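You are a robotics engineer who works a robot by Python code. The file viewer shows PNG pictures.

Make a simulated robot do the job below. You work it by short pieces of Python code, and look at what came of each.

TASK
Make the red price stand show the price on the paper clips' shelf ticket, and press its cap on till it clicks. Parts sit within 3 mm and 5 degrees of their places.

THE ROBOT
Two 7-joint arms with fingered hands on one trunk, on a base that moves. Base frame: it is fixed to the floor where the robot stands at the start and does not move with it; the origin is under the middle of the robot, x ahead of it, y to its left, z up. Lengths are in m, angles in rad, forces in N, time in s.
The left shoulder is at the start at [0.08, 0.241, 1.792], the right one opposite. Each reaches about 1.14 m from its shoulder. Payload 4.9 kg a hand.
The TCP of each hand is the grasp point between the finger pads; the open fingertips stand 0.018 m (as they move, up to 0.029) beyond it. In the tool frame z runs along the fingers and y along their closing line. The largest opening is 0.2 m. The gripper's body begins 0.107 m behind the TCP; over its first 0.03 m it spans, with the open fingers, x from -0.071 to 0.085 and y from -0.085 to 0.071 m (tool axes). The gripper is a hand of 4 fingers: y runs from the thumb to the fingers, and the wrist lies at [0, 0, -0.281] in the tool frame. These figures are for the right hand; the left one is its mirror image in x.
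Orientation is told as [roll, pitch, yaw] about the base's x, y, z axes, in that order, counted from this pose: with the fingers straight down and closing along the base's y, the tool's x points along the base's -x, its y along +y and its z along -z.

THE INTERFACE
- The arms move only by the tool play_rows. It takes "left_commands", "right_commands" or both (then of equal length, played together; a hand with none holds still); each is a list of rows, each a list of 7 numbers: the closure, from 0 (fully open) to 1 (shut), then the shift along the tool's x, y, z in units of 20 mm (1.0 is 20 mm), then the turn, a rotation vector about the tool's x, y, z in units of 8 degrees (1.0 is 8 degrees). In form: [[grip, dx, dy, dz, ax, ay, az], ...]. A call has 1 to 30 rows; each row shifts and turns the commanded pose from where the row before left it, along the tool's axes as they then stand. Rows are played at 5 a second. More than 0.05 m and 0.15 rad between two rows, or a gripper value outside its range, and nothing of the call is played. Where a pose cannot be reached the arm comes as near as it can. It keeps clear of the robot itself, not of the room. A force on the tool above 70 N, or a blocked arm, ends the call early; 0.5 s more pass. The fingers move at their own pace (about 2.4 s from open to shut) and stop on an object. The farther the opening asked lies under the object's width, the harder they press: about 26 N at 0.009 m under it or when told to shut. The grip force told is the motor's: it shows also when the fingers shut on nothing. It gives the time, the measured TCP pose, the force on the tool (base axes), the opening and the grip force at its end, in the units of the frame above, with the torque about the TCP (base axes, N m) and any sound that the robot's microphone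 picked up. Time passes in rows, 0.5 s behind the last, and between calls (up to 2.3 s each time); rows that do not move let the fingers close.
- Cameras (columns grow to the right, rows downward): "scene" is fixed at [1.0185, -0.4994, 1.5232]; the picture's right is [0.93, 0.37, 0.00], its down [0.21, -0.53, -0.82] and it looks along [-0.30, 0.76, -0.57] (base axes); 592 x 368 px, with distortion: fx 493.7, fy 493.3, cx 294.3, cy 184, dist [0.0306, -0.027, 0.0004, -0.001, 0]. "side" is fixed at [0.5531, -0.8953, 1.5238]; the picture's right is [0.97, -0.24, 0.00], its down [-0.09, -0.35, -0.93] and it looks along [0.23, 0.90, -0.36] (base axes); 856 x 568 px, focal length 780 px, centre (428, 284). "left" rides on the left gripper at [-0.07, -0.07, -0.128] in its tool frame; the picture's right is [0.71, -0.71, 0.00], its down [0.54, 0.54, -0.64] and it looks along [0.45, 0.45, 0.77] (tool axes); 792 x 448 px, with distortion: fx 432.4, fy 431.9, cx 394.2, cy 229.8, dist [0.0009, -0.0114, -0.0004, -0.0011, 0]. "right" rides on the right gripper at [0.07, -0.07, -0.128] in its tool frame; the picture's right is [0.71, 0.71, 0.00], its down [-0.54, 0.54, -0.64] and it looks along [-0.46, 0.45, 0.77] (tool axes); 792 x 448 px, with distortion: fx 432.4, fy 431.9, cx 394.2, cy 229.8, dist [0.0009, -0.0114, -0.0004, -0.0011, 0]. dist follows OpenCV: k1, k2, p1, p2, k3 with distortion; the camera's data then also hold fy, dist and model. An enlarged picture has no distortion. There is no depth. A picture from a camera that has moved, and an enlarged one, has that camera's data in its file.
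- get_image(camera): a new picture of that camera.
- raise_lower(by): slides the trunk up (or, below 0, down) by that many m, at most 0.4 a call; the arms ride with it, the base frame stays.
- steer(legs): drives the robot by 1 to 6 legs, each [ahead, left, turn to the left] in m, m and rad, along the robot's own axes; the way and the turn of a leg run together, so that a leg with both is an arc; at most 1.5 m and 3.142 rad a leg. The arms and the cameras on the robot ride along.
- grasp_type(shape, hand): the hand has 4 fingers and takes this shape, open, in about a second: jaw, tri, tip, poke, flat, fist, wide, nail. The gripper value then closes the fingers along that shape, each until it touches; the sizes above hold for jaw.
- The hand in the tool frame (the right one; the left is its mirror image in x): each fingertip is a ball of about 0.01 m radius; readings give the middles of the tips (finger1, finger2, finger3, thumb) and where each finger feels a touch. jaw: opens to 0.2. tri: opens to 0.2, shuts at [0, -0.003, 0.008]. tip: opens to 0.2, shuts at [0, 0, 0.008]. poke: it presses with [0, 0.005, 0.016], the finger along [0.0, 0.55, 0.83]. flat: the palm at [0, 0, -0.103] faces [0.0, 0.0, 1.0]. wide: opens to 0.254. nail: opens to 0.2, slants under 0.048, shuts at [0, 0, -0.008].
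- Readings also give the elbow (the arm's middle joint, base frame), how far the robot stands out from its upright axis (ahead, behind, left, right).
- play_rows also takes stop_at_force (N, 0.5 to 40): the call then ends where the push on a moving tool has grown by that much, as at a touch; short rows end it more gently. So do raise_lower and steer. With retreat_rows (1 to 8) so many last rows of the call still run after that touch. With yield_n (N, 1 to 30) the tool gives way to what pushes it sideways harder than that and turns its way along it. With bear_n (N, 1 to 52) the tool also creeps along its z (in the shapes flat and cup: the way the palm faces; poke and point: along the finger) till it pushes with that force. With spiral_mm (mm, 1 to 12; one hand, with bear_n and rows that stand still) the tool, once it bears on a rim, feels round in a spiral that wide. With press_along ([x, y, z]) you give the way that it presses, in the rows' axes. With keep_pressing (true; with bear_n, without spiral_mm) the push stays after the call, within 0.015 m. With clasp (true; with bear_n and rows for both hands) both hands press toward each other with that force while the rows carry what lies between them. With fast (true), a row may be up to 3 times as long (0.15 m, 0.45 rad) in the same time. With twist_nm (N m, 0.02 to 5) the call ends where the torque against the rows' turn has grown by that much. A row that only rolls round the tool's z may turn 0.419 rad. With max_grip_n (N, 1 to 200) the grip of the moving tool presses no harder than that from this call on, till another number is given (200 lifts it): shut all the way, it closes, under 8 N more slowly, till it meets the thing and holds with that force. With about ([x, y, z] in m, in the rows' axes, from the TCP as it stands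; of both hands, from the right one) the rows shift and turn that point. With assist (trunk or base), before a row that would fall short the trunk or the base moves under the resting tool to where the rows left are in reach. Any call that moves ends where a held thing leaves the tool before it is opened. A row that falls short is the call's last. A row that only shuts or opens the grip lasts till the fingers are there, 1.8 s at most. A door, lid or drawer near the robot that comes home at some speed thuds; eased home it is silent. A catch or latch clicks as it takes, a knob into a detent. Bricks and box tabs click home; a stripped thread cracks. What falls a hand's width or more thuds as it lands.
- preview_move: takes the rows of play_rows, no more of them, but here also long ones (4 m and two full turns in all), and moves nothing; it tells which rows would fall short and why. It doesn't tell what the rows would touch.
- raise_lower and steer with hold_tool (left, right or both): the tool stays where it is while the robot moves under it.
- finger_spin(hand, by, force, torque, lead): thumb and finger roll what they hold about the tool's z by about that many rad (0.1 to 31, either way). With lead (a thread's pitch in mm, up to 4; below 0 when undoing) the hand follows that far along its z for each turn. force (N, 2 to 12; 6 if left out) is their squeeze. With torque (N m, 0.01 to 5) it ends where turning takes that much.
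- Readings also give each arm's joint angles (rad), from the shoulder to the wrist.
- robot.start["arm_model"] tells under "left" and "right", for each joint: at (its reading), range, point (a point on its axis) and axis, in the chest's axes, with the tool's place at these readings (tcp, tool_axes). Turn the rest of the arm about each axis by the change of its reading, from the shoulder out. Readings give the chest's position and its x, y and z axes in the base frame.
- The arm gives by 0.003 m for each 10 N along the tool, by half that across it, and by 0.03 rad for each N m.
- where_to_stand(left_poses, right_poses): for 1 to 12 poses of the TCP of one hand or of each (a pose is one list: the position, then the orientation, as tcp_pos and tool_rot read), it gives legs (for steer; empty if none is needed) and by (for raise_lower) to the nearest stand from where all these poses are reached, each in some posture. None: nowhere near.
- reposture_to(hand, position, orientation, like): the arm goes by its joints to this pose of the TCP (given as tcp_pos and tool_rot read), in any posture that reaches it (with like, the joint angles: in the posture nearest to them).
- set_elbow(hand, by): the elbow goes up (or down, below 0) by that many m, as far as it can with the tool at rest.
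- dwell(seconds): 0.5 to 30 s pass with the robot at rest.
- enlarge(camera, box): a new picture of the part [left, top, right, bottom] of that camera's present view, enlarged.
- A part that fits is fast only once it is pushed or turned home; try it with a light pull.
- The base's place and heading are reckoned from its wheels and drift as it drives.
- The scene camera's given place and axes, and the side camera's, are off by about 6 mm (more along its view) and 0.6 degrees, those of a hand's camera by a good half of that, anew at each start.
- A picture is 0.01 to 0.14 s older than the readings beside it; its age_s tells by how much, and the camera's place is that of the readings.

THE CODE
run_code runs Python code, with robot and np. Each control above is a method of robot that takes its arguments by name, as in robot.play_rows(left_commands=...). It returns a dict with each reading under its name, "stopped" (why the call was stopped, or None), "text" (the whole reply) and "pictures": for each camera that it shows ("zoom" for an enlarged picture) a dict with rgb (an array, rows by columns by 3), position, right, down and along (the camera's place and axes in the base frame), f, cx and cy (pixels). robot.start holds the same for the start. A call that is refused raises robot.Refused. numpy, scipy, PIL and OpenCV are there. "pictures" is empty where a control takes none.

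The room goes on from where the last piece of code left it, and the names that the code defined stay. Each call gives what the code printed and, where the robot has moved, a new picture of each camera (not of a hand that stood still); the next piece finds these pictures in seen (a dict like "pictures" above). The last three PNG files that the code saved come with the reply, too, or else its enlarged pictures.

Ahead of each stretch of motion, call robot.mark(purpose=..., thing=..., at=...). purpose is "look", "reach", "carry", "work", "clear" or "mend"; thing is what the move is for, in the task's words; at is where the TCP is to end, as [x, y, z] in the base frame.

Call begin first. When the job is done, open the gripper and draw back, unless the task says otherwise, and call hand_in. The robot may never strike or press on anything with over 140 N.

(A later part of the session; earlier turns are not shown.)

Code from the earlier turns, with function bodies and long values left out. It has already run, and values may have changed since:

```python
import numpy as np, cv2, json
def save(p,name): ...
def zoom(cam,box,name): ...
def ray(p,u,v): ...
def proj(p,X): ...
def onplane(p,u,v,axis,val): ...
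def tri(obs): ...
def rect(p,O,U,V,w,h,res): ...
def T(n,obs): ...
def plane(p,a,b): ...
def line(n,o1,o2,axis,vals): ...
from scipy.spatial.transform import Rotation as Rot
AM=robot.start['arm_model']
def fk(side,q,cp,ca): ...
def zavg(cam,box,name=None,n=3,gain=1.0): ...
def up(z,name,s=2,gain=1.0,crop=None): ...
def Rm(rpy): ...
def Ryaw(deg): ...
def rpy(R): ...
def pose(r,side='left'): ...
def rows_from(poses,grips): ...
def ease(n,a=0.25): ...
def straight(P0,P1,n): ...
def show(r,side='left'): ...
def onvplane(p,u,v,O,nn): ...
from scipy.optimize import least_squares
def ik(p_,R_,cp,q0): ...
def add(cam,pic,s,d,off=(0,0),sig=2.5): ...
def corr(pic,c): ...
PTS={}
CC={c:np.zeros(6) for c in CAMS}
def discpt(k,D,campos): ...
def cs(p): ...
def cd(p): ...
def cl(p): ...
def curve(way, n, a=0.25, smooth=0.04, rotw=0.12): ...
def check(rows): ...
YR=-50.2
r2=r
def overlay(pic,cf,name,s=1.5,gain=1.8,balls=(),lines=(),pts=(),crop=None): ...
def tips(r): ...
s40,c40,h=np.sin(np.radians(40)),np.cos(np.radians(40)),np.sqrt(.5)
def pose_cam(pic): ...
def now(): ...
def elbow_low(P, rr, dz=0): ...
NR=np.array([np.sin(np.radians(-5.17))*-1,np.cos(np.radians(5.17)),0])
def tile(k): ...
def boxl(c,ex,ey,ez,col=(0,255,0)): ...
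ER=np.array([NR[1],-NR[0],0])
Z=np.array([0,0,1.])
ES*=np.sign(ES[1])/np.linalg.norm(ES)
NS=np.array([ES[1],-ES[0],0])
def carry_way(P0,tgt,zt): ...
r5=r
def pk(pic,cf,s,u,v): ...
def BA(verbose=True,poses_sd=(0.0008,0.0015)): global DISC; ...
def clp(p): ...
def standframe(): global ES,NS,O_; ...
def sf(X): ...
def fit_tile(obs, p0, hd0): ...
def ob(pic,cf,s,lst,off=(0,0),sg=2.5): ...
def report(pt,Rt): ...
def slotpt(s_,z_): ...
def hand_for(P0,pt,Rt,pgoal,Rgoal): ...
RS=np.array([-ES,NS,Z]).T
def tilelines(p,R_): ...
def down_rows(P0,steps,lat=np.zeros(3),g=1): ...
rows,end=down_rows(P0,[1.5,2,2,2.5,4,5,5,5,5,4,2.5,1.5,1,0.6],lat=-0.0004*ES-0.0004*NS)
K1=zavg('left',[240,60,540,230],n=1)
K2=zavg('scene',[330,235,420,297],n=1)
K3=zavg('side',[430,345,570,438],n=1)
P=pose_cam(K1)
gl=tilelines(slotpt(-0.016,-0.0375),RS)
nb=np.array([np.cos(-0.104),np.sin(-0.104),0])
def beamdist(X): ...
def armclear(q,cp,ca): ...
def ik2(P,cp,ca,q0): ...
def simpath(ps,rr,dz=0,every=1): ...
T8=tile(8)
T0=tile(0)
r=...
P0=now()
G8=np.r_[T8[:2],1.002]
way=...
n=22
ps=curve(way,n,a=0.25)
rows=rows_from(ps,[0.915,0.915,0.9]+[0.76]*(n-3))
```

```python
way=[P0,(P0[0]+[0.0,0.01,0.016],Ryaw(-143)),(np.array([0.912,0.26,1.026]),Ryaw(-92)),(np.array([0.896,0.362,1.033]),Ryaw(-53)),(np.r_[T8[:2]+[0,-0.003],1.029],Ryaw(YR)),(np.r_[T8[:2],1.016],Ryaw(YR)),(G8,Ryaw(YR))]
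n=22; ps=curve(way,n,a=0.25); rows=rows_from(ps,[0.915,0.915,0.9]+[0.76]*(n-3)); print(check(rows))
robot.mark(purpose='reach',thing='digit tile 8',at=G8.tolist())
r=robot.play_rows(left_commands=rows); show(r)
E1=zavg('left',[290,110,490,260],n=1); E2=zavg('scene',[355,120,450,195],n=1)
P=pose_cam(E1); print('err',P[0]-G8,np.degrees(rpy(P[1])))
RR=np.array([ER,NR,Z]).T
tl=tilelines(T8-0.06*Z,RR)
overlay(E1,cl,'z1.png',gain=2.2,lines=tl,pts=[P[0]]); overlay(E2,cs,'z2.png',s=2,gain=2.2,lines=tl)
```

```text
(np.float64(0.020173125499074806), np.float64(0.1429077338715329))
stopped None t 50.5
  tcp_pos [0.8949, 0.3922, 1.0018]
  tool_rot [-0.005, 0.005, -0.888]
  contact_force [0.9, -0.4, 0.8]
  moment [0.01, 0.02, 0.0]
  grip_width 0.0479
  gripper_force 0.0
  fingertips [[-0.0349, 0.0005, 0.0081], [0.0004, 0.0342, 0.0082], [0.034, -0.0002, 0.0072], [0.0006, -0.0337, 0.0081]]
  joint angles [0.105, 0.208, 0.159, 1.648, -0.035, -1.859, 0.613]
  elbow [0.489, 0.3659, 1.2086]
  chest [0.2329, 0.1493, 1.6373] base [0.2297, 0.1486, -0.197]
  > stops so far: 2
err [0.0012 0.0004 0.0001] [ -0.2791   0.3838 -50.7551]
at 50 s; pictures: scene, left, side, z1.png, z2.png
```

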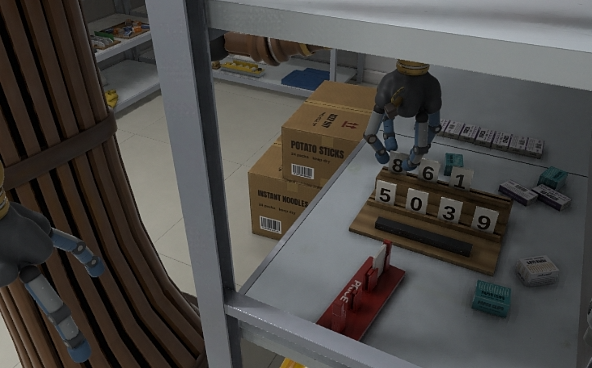

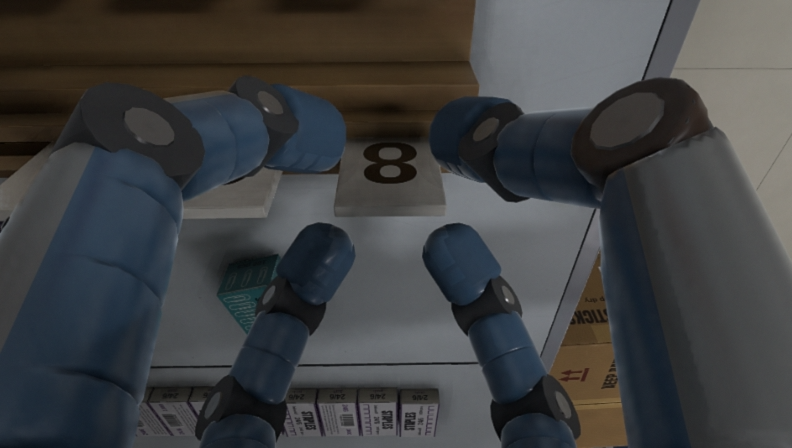

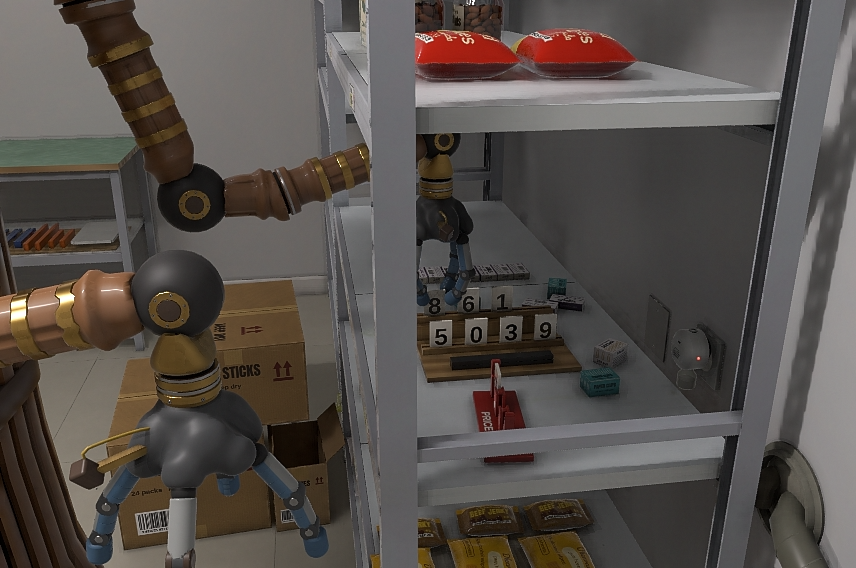

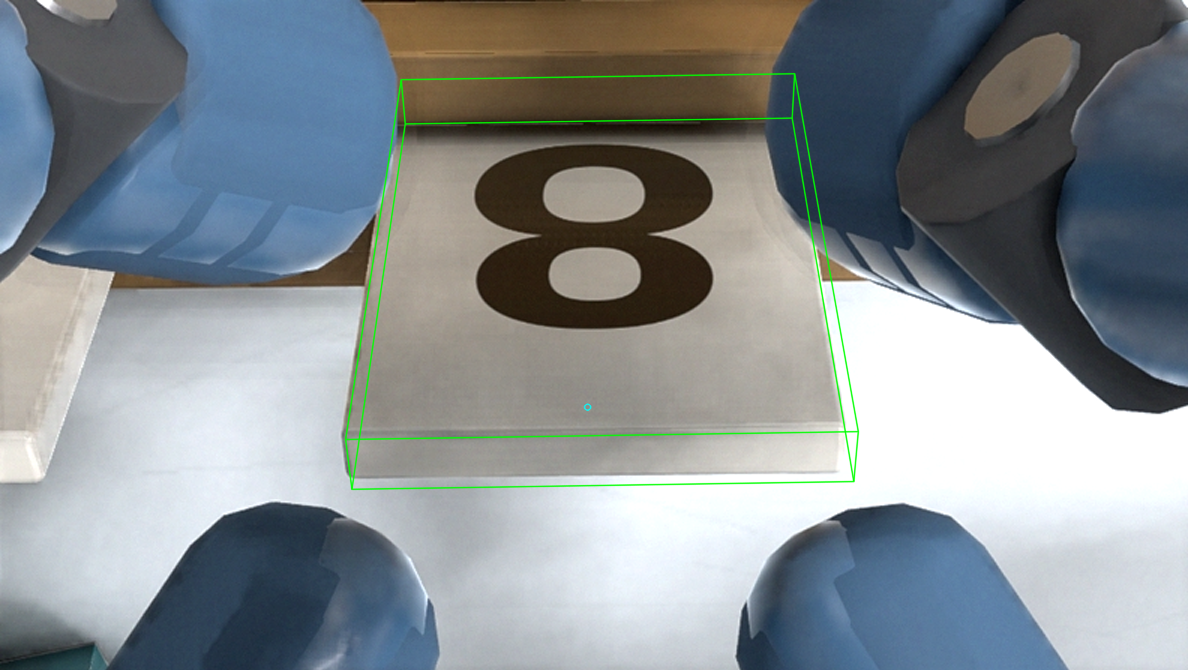

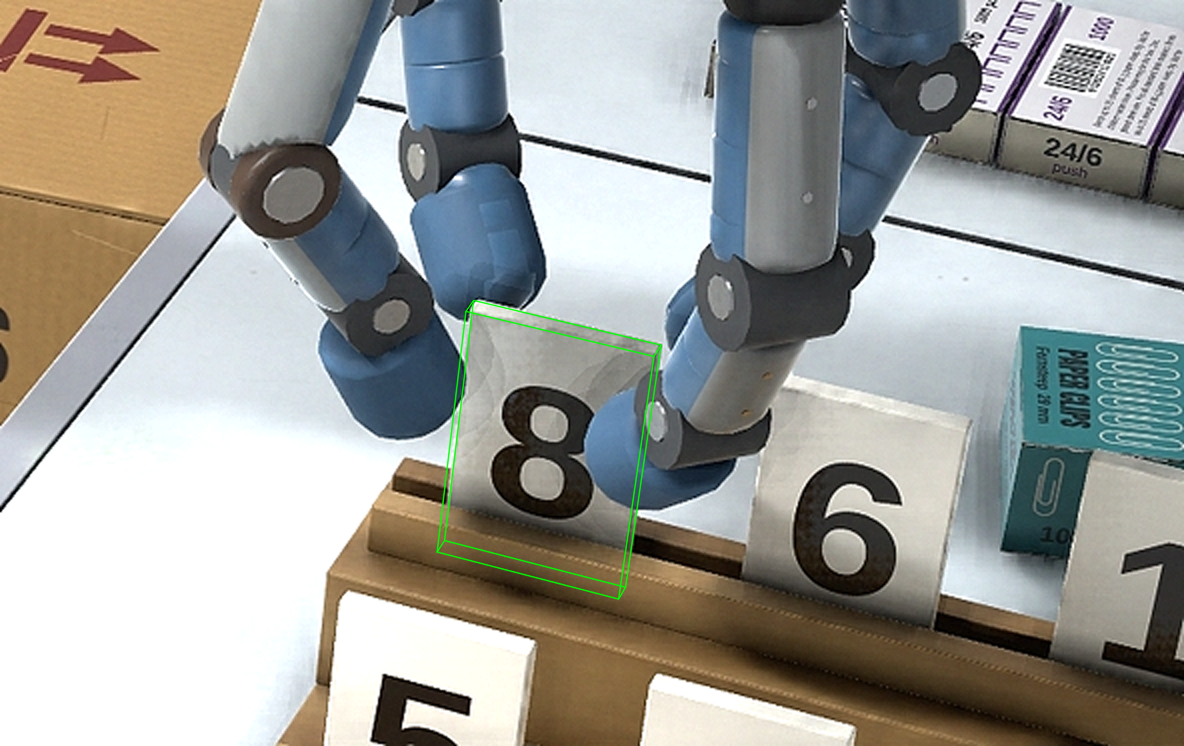

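```python
robot.mark(purpose='reach',thing='digit tile 8',at=G8.tolist())
r=robot.play_rows(left_commands=[[1,0,0,0,0,0,0],[1,0,0,0,0,0,0]],max_grip_n=12); show(r)
E2=zavg('scene',[355,120,450,195],n=1); E3=zavg('side',[400,250,500,330],n=1)
overlay(E2,cs,'z2.png',s=2,gain=2.2,lines=tl); overlay(E3,cd,'z3.png',s=1.5,gain=2.2,lines=tl)
tc=np.array(r['left_touch']); print('normal',tc@[h,h,0],'width',tc@[h,-h,0])
```

```text
stopped None t 52.6
  tcp_pos [0.8949, 0.3922, 1.0018]
  tool_rot [-0.005, 0.005, -0.886]
  contact_force [0.5, 0.6, 0.2]
  moment [0.06, -0.01, -0.03]
  grip_width 0.0078
  gripper_force 11.5
  fingertips [[-0.011, 0.0007, 0.0065], [0.0009, 0.0114, 0.0068], [0.0128, 0.0006, 0.0057], [-0.0004, -0.0117, 0.0065]]
  joint angles [0.105, 0.208, 0.159, 1.648, -0.035, -1.859, 0.613]
  elbow [0.4874, 0.3647, 1.2064]
  chest [0.2329, 0.1492, 1.6373] base [0.2297, 0.1486, -0.197]
  > left_mean force: [0.18, 0.12, 0.1]
  > left_touch: [-, [0.0015, 0.0069, 0.0078], -, [0.0, -0.0053, 0.007]]
  > right_mean force: [0.11, 0.1, 0.06]
  > stops so far: 2
Traceback (most recent call last):
  File "code44", line 6, in <module>
    tc=np.array(r['left_touch']); print('normal',tc@[h,h,0],'width',tc@[h,-h,0])
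ValueError: setting an array element with a sequence. The requested array has an inhomogeneous shape after 1 dimensions. The detected shape was (4,) + inhomogeneous part.
at 53 s; pictures: scene, left, side, z2.png, z3.png
```

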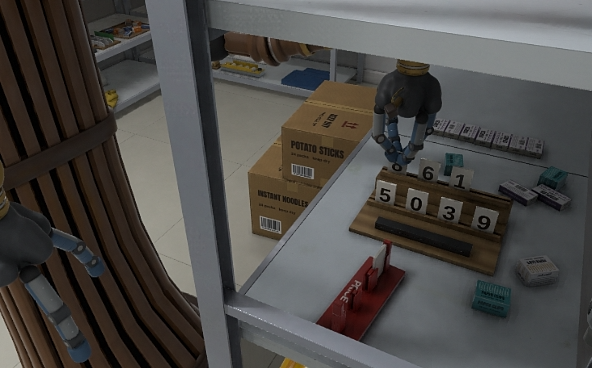

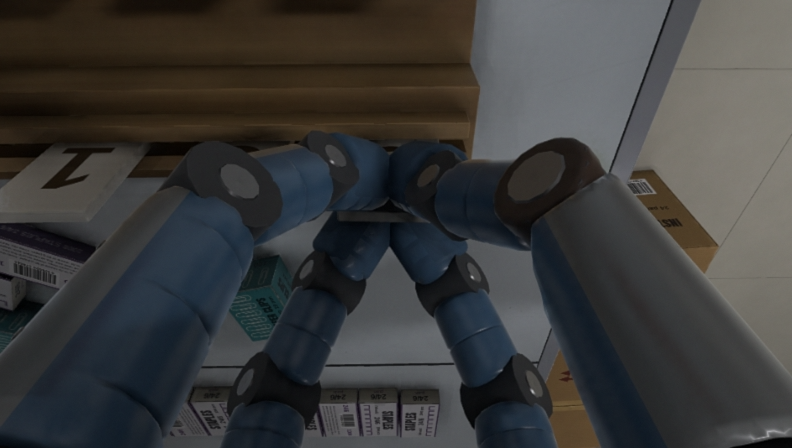

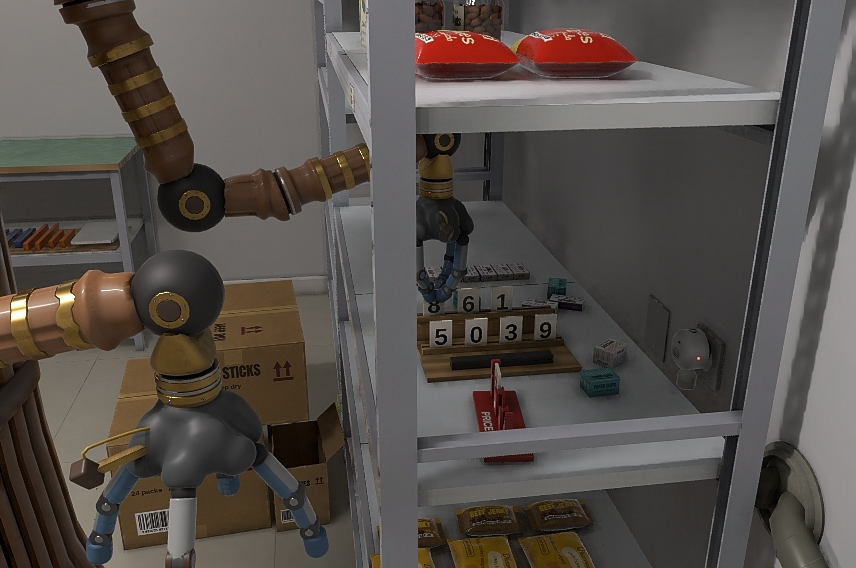

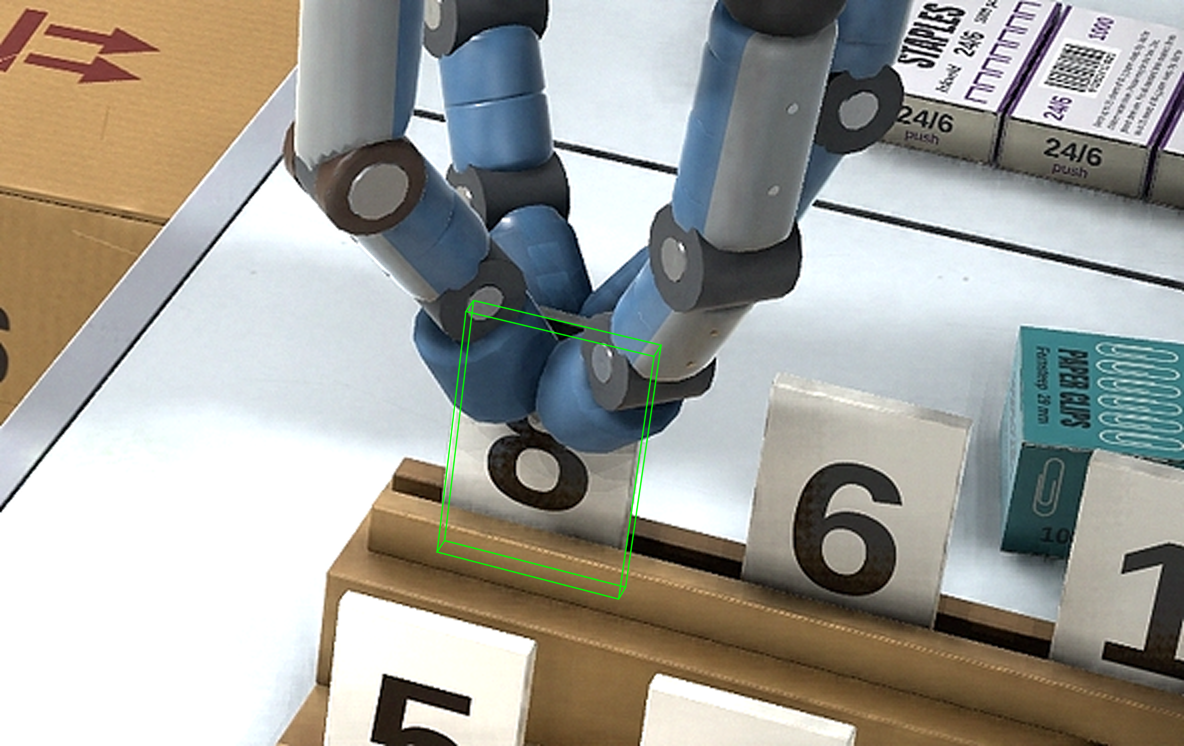

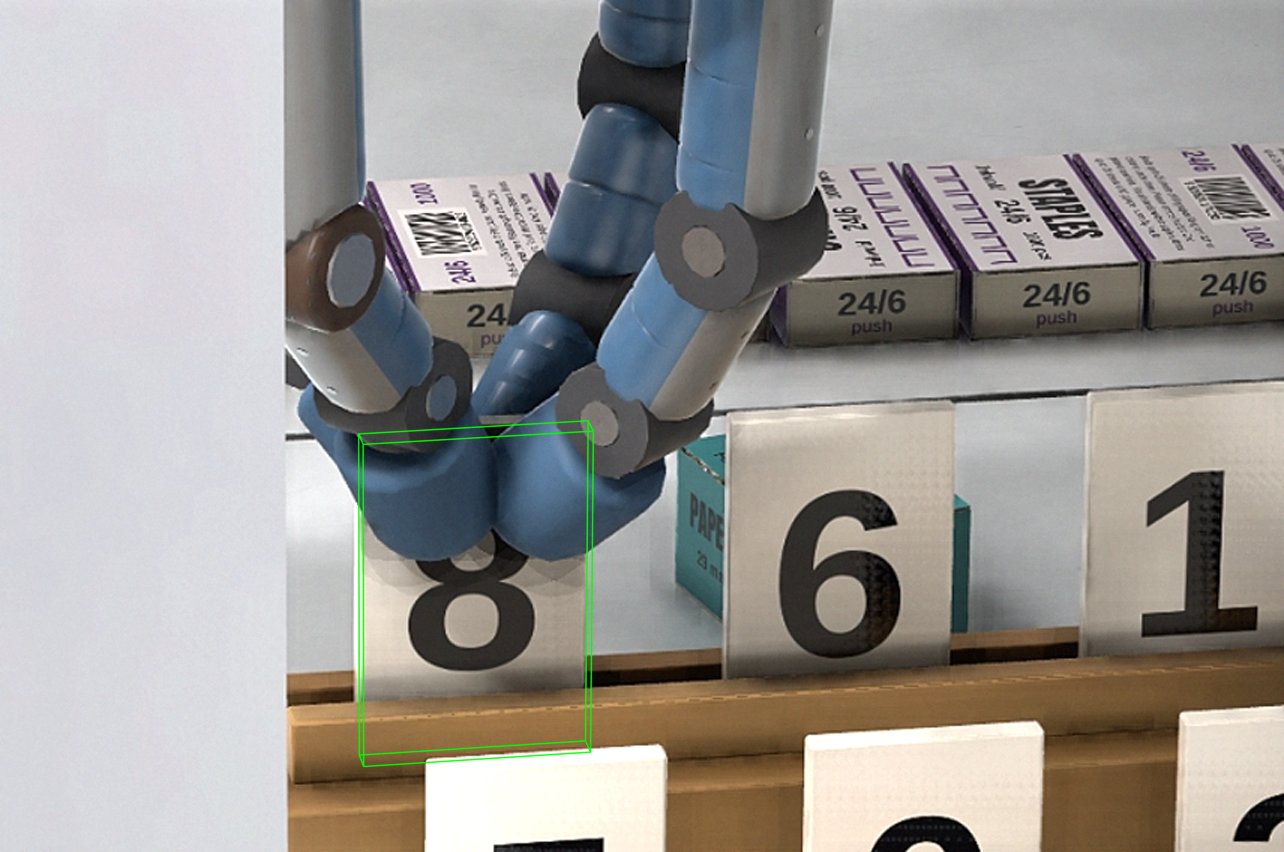

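```python
P0=now(); P1=(P0[0]+[0,0,0.036],P0[1]); n=6
robot.mark(purpose='carry',thing='digit tile 8',at=P1[0].tolist())
r=robot.play_rows(left_commands=rows_from(straight(P0,P1,n),[1]*n)); show(r)
G1=zavg('left',[315,100,460,180],n=1); G2_=zavg('scene',[355,110,445,170],n=1); G3=zavg('side',[400,240,500,320],n=1)
tl2=tilelines(T8-0.06*Z+0.0375*Z,RR)
overlay(G1,cl,'z1.png',gain=2.5,lines=tl2);overlay(G2_,cs,'z2.png',s=2,gain=2.2,lines=tl2); overlay(G3,cd,'z3.png',gain=2.2,lines=tl2)
```

```text
stopped None t 54.2
  tcp_pos [0.8946, 0.3915, 1.0396]
  tool_rot [-0.003, 0.005, -0.886]
  contact_force [-1.2, 1.1, -0.2]
  moment [-0.03, 0.01, 0.0]
  grip_width 0.0065
  gripper_force 12.1
  fingertips [[-0.011, 0.0007, 0.0065], [0.0011, 0.01, 0.0068], [0.0128, 0.0006, 0.0057], [-0.0004, -0.0102, 0.0073]]
  joint angles [0.105, 0.227, 0.159, 1.717, -0.038, -1.944, 0.609]
  elbow [0.4964, 0.3639, 1.2123]
  chest [0.2329, 0.1492, 1.6373] base [0.2297, 0.1486, -0.197]
  > left_touch: [-, [0.0012, 0.0074, 0.0098], -, [-0.0014, -0.0056, 0.0063]]
  > stops so far: 2
at 54 s; pictures: scene, left, side, z1.png, z2.png, z3.png
```

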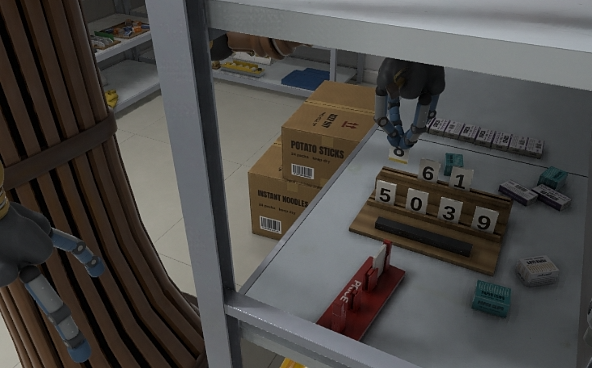

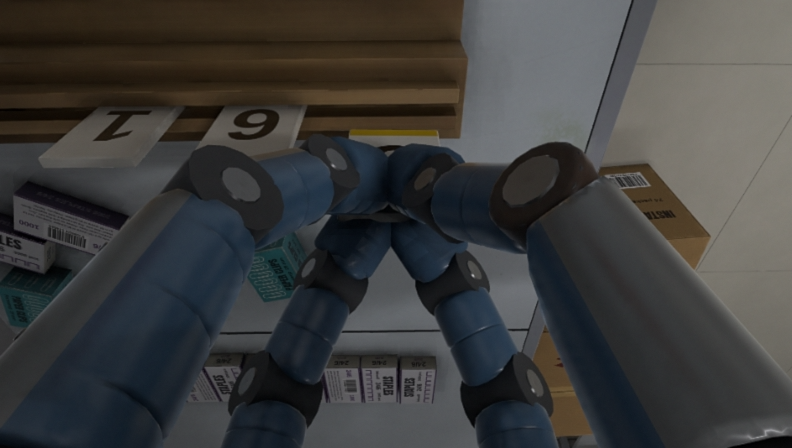

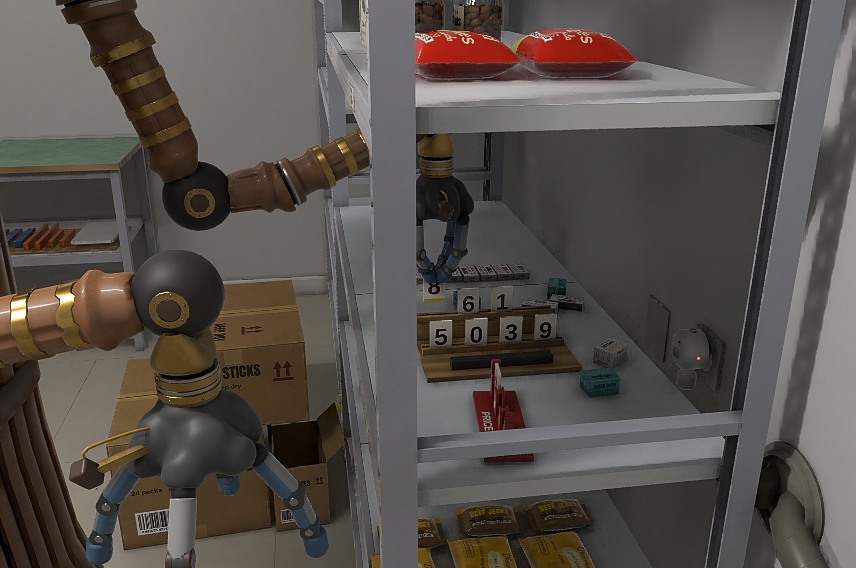

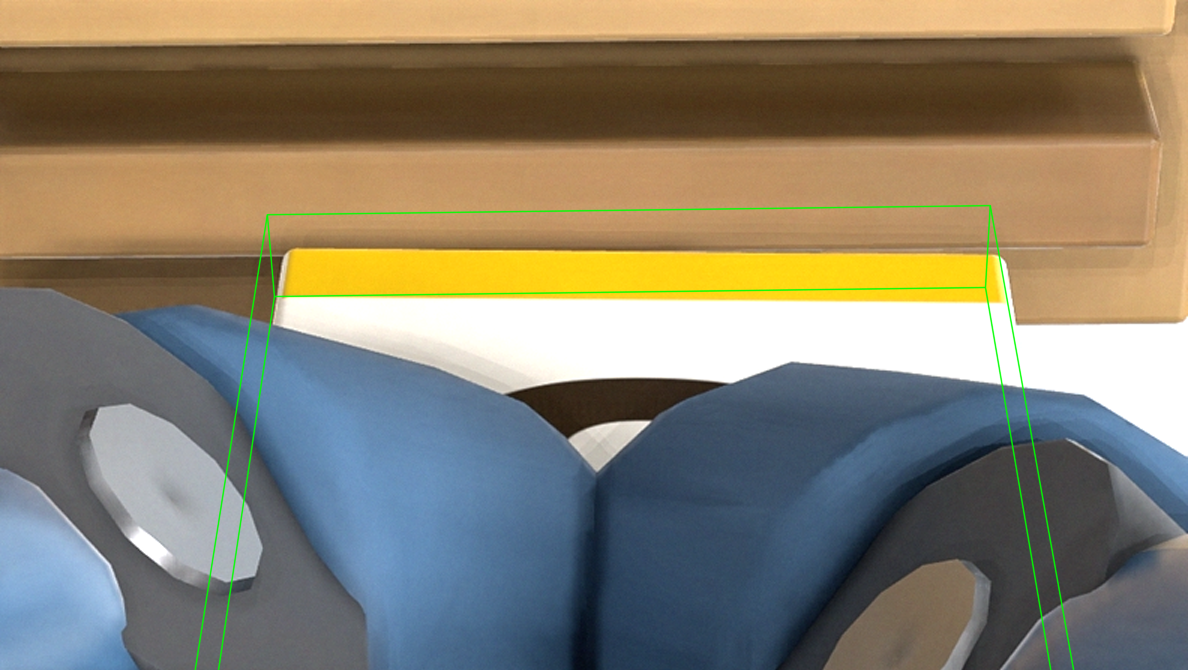

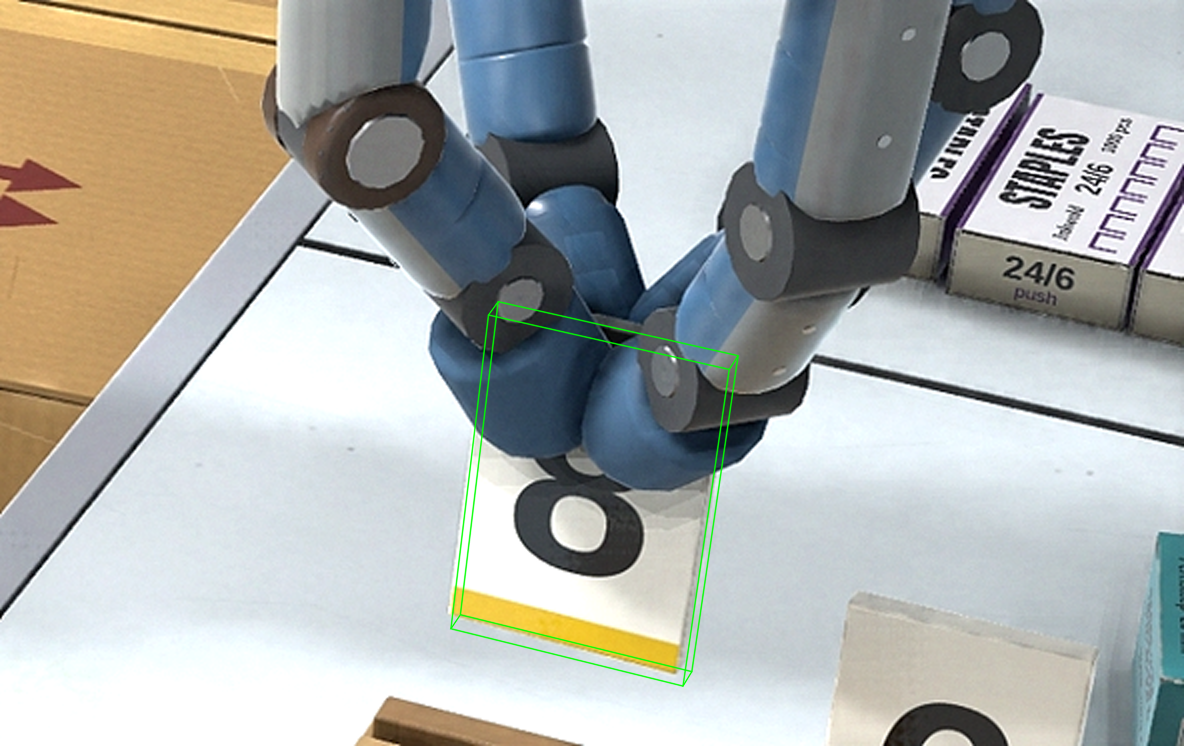

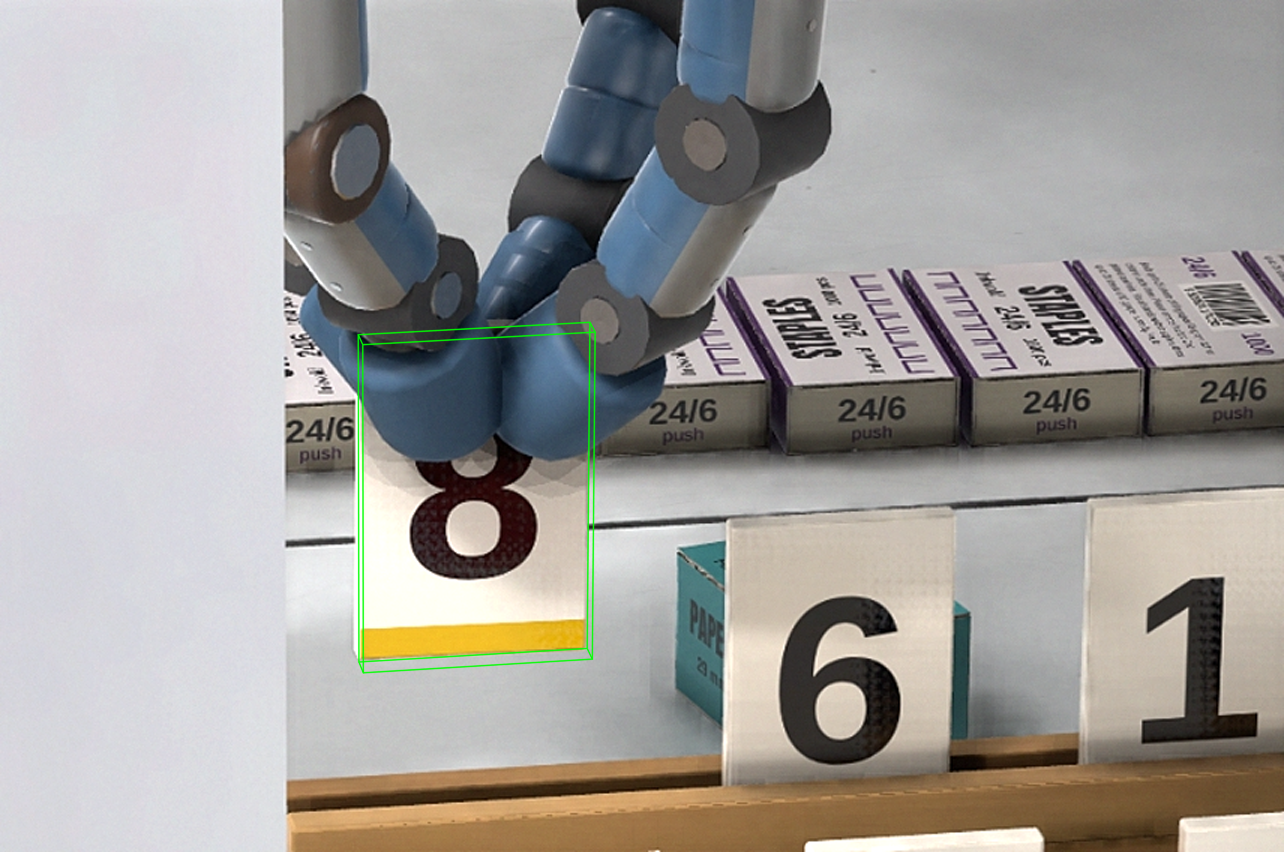

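```python
obs=ob(G1,cl,1.5,[(290,249,(19.5,-2.5,.5)),(1001,255,(-19.5,-2.5,.5)),(1004,302,(-19.5,-2.5,6)),(285,296,(19.5,-2.5,6))])+\
    ob(G2_,cs,2,[(453,617,(-19.5,-2.5,.5)),(676,672,(19.5,-2.5,.5)),(457,587,(-19.5,-2.5,6)),(680,644,(19.5,-2.5,6))])+\
    ob(G3,cd,1.5,[(361,659,(-19.5,-2.5,.5)),(584,649,(19.5,-2.5,.5)),(361,629,(-19.5,-2.5,6)),(585,619,(19.5,-2.5,6))])
pt,Rt=fit_tile(obs,T8-0.022*Z,-5.2); print(pt,np.degrees(Rot.from_matrix(RR.T@Rt).as_rotvec()))
hd=np.degrees(np.arctan2(Rt[1,0],Rt[0,0])); Rt=Rot.from_euler('z',hd,degrees=True).as_matrix()
P0=pose_cam(G1); ft=P0[1].T@(pt-P0[0]); print('foot in tool',ft,'normal',ft@[h,h,0],'width',ft@[h,-h,0])
P1=hand_for(P0,pt,Rt,slotpt(-0.074,0.009),RS); y1=np.degrees(rpy(P1[1])[2]); print(P1[0],np.degrees(rpy(P1[1])))
way=[P0,(np.array([0.897,0.33,1.0385]),Ryaw(-64)),(np.array([0.903,0.19,1.0385]),Ryaw(-126)),(np.r_[P1[0][:2]+[-0.003,0.008],1.036],P1[1]),P1]
n=21; ps=curve(way,n,a=0.22); rows=rows_from(ps,[1]*n); print(check(rows)); simpath(ps,r,every=2)
```

```text
res [ 0.8 -0.2 -1.7 -0.3  0.4 -0.1 -0.1 -0.   0.1 -1.3  0.7  0.1 -0.1 -0.5
  0.8  0.1 -0.9  0.1 -0.6 -0.2 -0.9  0.2 -0.8 -0.1]
[0.8921 0.3929 0.9884] [ 0.1245  0.1824 -1.2148]
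foot in tool [ 0.0015 -0.0013  0.0515] normal 0.00016891250318149795 width 0.002012412949944152
[0.9099 0.0603 1.0191] [  -0.2591    0.2213 -146.6669]
(np.float64(0.026690516277260965), np.float64(0.1624691878479911))
[0.8944 0.3925 1.04  ] q6 -1.94 q3 0.16 q7 0.61 forearm/elbow to beam (np.float64(0.066), np.float64(0.277))
[0.8948 0.3823 1.0397] q6 -1.94 q3 0.15 q7 0.6 forearm/elbow to beam (np.float64(0.066), np.float64(0.277))
[0.8961 0.3522 1.0388] q6 -1.93 q3 0.12 q7 0.56 forearm/elbow to beam (np.float64(0.068), np.float64(0.277))
[0.8978 0.3113 1.0385] q6 -1.93 q3 0.07 q7 0.44 forearm/elbow to beam (np.float64(0.07), np.float64(0.273))
[0.8994 0.2754 1.0385] q6 -1.92 q3 0.01 q7 0.22 forearm/elbow to beam (np.float64(0.071), np.float64(0.268))
[0.9009 0.2412 1.0385] q6 -1.92 q3 -0.06 q7 -0.03 forearm/elbow to beam (np.float64(0.072), np.float64(0.26))
[0.9024 0.2048 1.0385] q6 -1.91 q3 -0.11 q7 -0.23 forearm/elbow to beam (np.float64(0.073), np.float64(0.249))
[0.9038 0.1602 1.0384] q6 -1.89 q3 -0.16 q7 -0.34 forearm/elbow to beam (np.float64(0.074), np.float64(0.235))
[0.9048 0.1073 1.0377] q6 -1.87 q3 -0.21 q7 -0.41 forearm/elbow to beam (np.float64(0.074), np.float64(0.214))
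[0.9065 0.0713 1.0363] q6 -1.84 q3 -0.23 q7 -0.42 forearm/elbow to beam (np.float64(0.075), np.float64(0.197))
[0.9094 0.0613 1.022 ] q6 -1.8 q3 -0.24 q7 -0.41 forearm/elbow to beam (np.float64(0.083), np.float64(0.193))
[0.9099 0.0603 1.0191] q6 -1.79 q3 -0.24 q7 -0.4 forearm/elbow to beam (np.float64(0.084), np.float64(0.192))
at 54 s; pictures: none, as the robot has not moved
```

```python
way=[P0,(np.array([0.897,0.33,1.0385]),Ryaw(-68)),(np.array([0.903,0.19,1.0385]),Ryaw(-121)),(np.r_[P1[0][:2]+[-0.003,0.008],1.036],P1[1]),P1]
n=21; ps=curve(way,n,a=0.22); rows=rows_from(ps,[1]*n); print(check(rows))
robot.mark(purpose='carry',thing='digit tile 8',at=P1[0].tolist())
r=robot.play_rows(left_commands=rows); show(r)
J1=zavg('left',[290,60,490,173],n=1); J2=zavg('scene',[320,245,410,305],n=1); J3=zavg('side',[430,350,570,443],n=1)
P=pose_cam(J1); print('err',P[0]-P1[0],np.degrees(rpy(P[1])-rpy(P1[1])))
up(J1,'z1.png',1.75,2.0); up(J2,'z2.png',2,2.0); up(J3,'z3.png',2,1.8,crop=[200,0,650,568])
print({k:np.round(proj(cl(J1),PTS[k])[0]*1.75).tolist() for k in ['p2FFt','p2FNt','p2FNb','p3FFt','p3FNt','p3BFt']})
```

```text
(np.float64(0.025595481068733387), np.float64(0.13803036201160762))
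stopped None t 59.4
  tcp_pos [0.911, 0.0594, 1.0184]
  tool_rot [0.002, 0.002, -2.55]
  contact_force [-0.3, 0.2, -0.4]
  moment [-0.03, 0.01, 0.03]
  grip_width 0.0066
  gripper_force 12.3
  fingertips [[-0.011, 0.0007, 0.0065], [0.0011, 0.01, 0.0068], [0.0128, 0.0006, 0.0057], [-0.0004, -0.0102, 0.0073]]
  joint angles [-0.152, 0.433, -0.234, 1.377, 0.098, -1.794, -0.396]
  elbow [0.5627, 0.2858, 1.2472]
  chest [0.2328, 0.1478, 1.6385] base [0.2297, 0.1486, -0.197]
  > left_touch: [-, [0.0009, 0.0066, 0.0097], -, [-0.0004, -0.0059, 0.0068]]
  > stops so far: 2
err [-0.0002 -0.0011 -0.0008] [ 0.2347 -0.0519  0.4334]
{'p2FFt': [1365.0, 371.0], 'p2FNt': [978.0, 363.0], 'p2FNb': [943.0, 148.0], 'p3FFt': [497.0, 357.0], 'p3FNt': [227.0, 353.0], 'p3BFt': [502.0, 543.0]}
at 59 s; pictures: scene, left, side, z1.png, z2.png, z3.png
```

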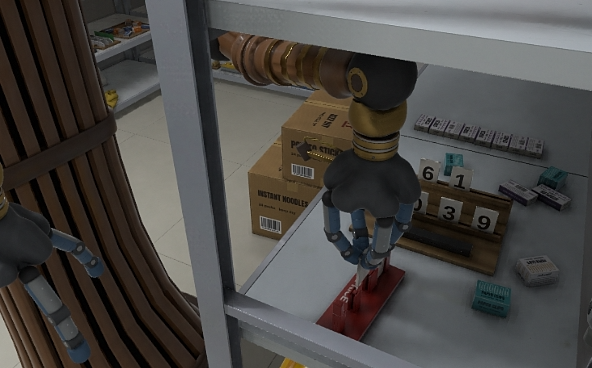

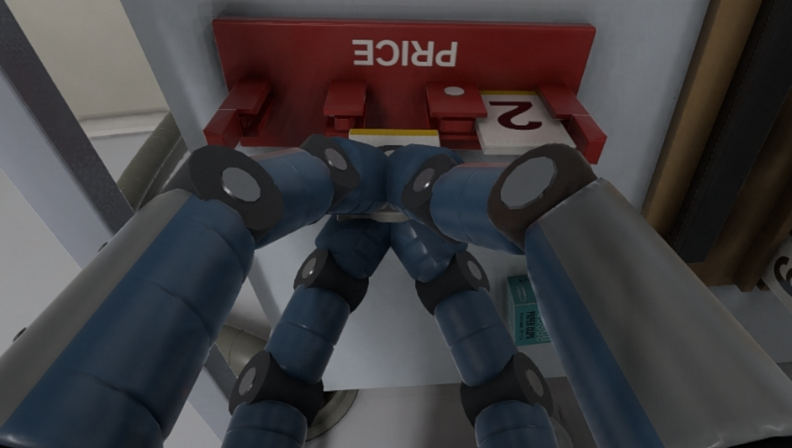

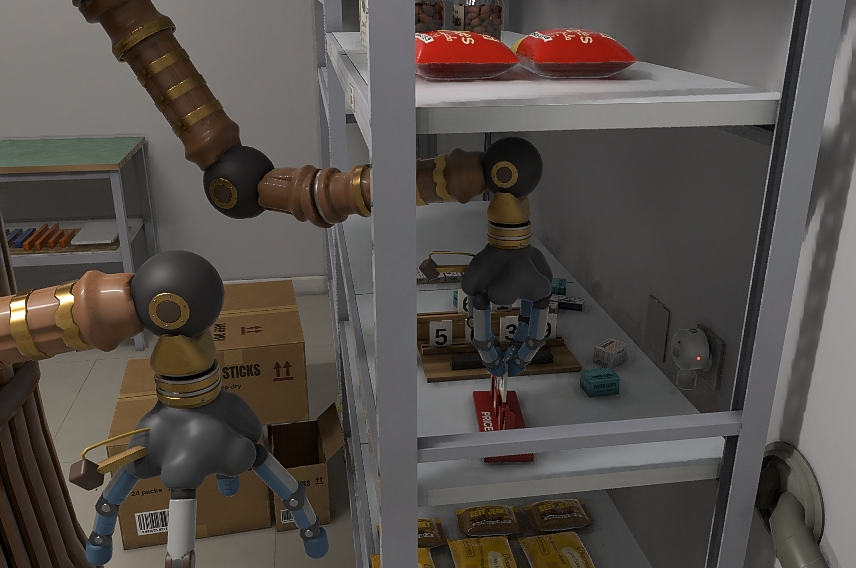

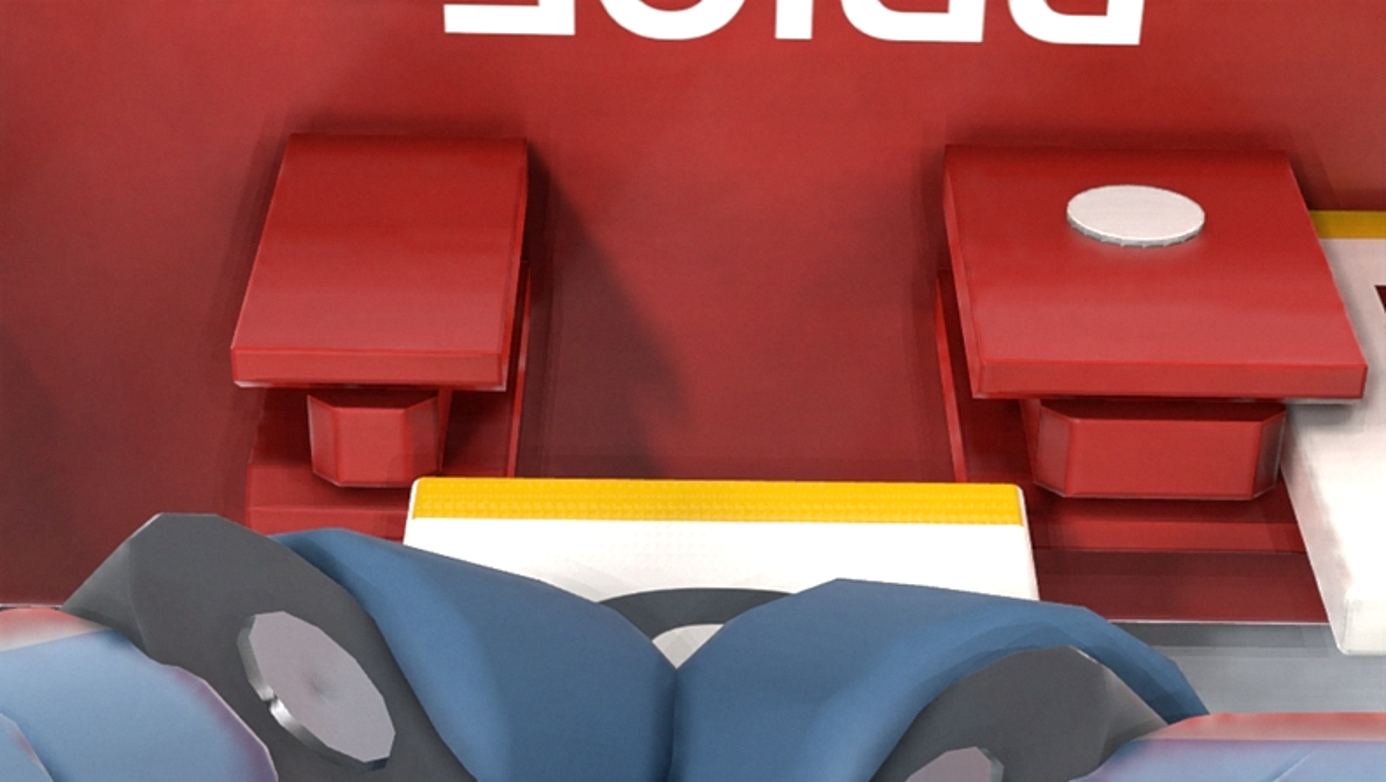

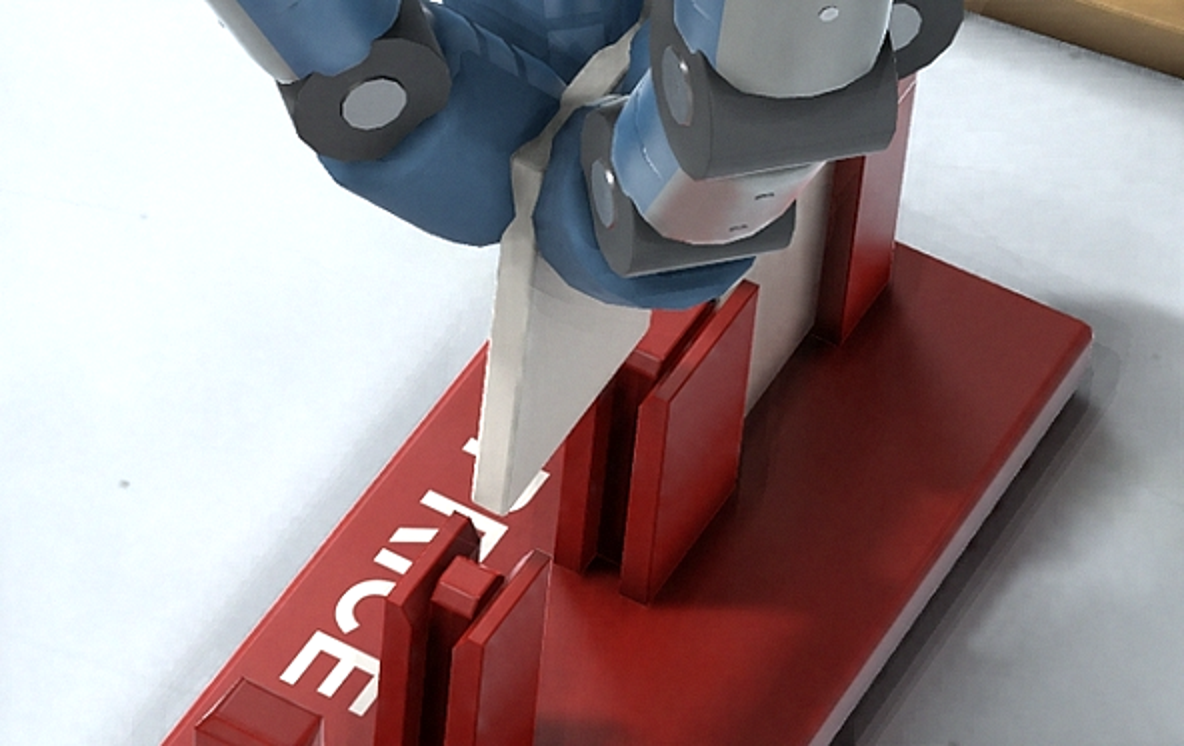

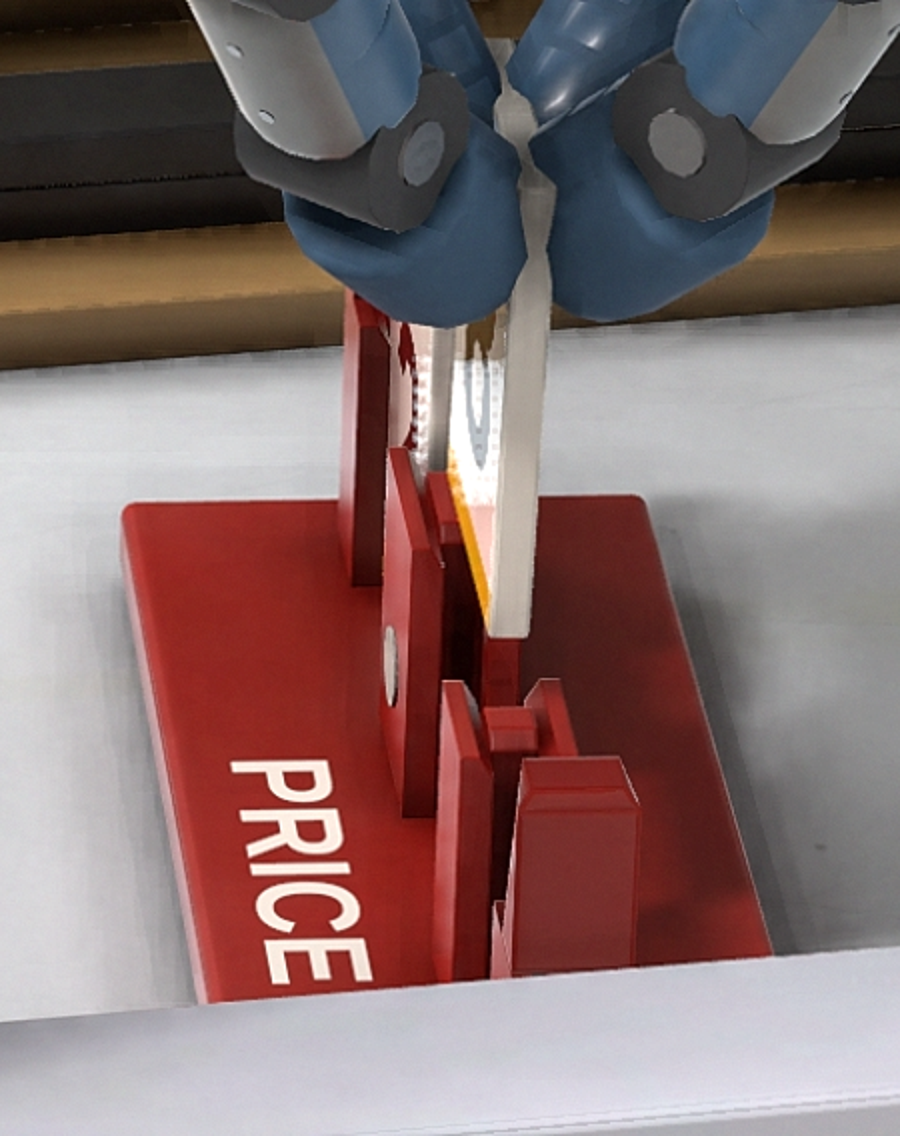

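```python
def resect(pic,s,d):
    def f(x):
        q=corr(pic,CC['left']+x)
        return np.r_[np.concatenate([(proj(q,PTS[k])[0]-[(u+.5)/s-.5,(v+.5)/s-.5])/(2.5/s) for k,(u,v) in d.items()]),x/np.array([.0008]*3+[.0015]*3)]
    s_=least_squares(f,np.zeros(6),x_scale=0.001); print('resect',s_.x,np.round(s_.fun[:-6],1))
    return lambda p: corr(p,CC['left']+s_.x)
cj=resect(J1,1.75,{'p2FFt':(1367,366),'p2FNt':(981,358),'p2FNb':(946,145),'p3FFt':(502,352),'p3FNt':(232,347),'Pt':(1140,44),'Et':(575,36)})
obs=ob(J1,cj,1.75,[(417,477,(19.5,-2.5,.5)),(1018,484,(-19.5,-2.5,.5)),(1022,525,(-19.5,-2.5,6)),(412,518,(19.5,-2.5,6))])+\
    ob(J2,cs,2,[(472,500,(19.8,-2.4,.2)),(502,515,(19.8,2.3,.1)),(512,158,(19.8,-2.4,59.8)),(544,169,(19.8,2.4,59.8))])+\
    ob(J3,cd,2,[(490,637,(19.8,-2.4,.1)),(528,637,(19.8,2.4,.1)),(448,483,(-19.8,-2.5,.2)),(556,190,(20,2.4,59.7))],off=(200,0))
pt,Rt=fit_tile(obs,slotpt(-0.074,0.009),-102.4); report(pt,Rt)
P0=pose_cam(J1)
```

```text
resect [-0.0002  0.0005 -0.0005  0.0003 -0.0001  0.0001] [-0.1  0.3  0.1  0.3 -0.2 -0.2 -0.2  0.2 -0.1  0.6  0.4 -0.1  0.1 -1.2]
res [ 1.2 -0.7 -1.6 -0.3 -0.5 -0.   0.7 -0.5 -0.5  1.1  0.8  1.7 -0.8 -1.5
  0.7  0.5 -0.3  0.4  0.6  0.4  0.1 -2.7  0.5 -1.4]
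foot [-75.6   7.    8.5] top [-75.7   8.1  68.5] rot about (-ES,NS,Z) deg [-1.0153  0.0756  0.1372]
at 59 s; pictures: none, as the robot has not moved
```

```python
def insert_rows(P0,pt,Rt,s_,extra=0.0):
    Pm=hand_for(P0,pt,Rt,slotpt(s_,0.003),RS)
    ps=straight(P0,Pm,3)
    z=0
    for st_ in [1.5,1.8,2,2.5,4,5,5,5,5,4,2.4,1.3,0.8+extra]:
        z+=st_/1000; ps.append((Pm[0]-Z*z,Pm[1]))
    return rows_from(ps,[1]*(len(ps)-1)),ps[-1][0]
rows,end=insert_rows(P0,pt,Rt,-0.074)
robot.mark(purpose='carry',thing='digit tile 8',at=end.tolist())
r=robot.play_rows(left_commands=rows,stop_at_force=4); show(r)
K1=zavg('left',[240,60,540,230],n=1); K2=zavg('scene',[320,255,410,317],n=1); K3=zavg('side',[430,360,570,453],n=1)
P=pose_cam(K1); print('err',P[0]-end,P[0])
gl=tilelines(slotpt(-0.074,-0.0375),RS)
overlay(K2,cs,'z2.png',s=2,gain=2,lines=gl); overlay(K3,cd,'z3.png',s=2,gain=1.8,lines=gl,crop=[400,0,1300,1136])
```

```text
stopped stopped in row 8 (left hand): the force on the tool changed by as much as was asked; the commanded pose now lies on the row's line, as far along as the tool got t 61.6
  tcp_pos [0.9106, 0.0614, 1.0073]
  tool_rot [0.011, 0.016, -2.561]
  contact_force [-0.1, -0.5, 0.2]
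  moment [-0.05, -0.02, 0.0]
  grip_width 0.0061
  gripper_force 11.9
  fingertips [[-0.011, 0.0007, 0.0065], [0.0011, 0.01, 0.0068], [0.0128, 0.0006, 0.0057], [-0.0004, -0.0102, 0.0073]]
  joint angles [-0.147, 0.415, -0.239, 1.377, 0.087, -1.761, -0.408]
  elbow [0.5528, 0.2849, 1.2456]
  chest [0.2328, 0.1477, 1.6385] base [0.2297, 0.1486, -0.197]
  > left_touch: [-, [0.0005, 0.0076, 0.009], -, [-0.0004, -0.0061, 0.0078]]
  > stops so far: 2
  > stopped in row 8 (left hand): the force on the tool changed by as much as was asked; the commanded pose now lies on the row's line, as far along as the tool got
err [0.0011 0.0006 0.0357] [0.9102 0.0616 1.0082]
at 62 s; pictures: scene, left, side, z2.png, z3.png
```

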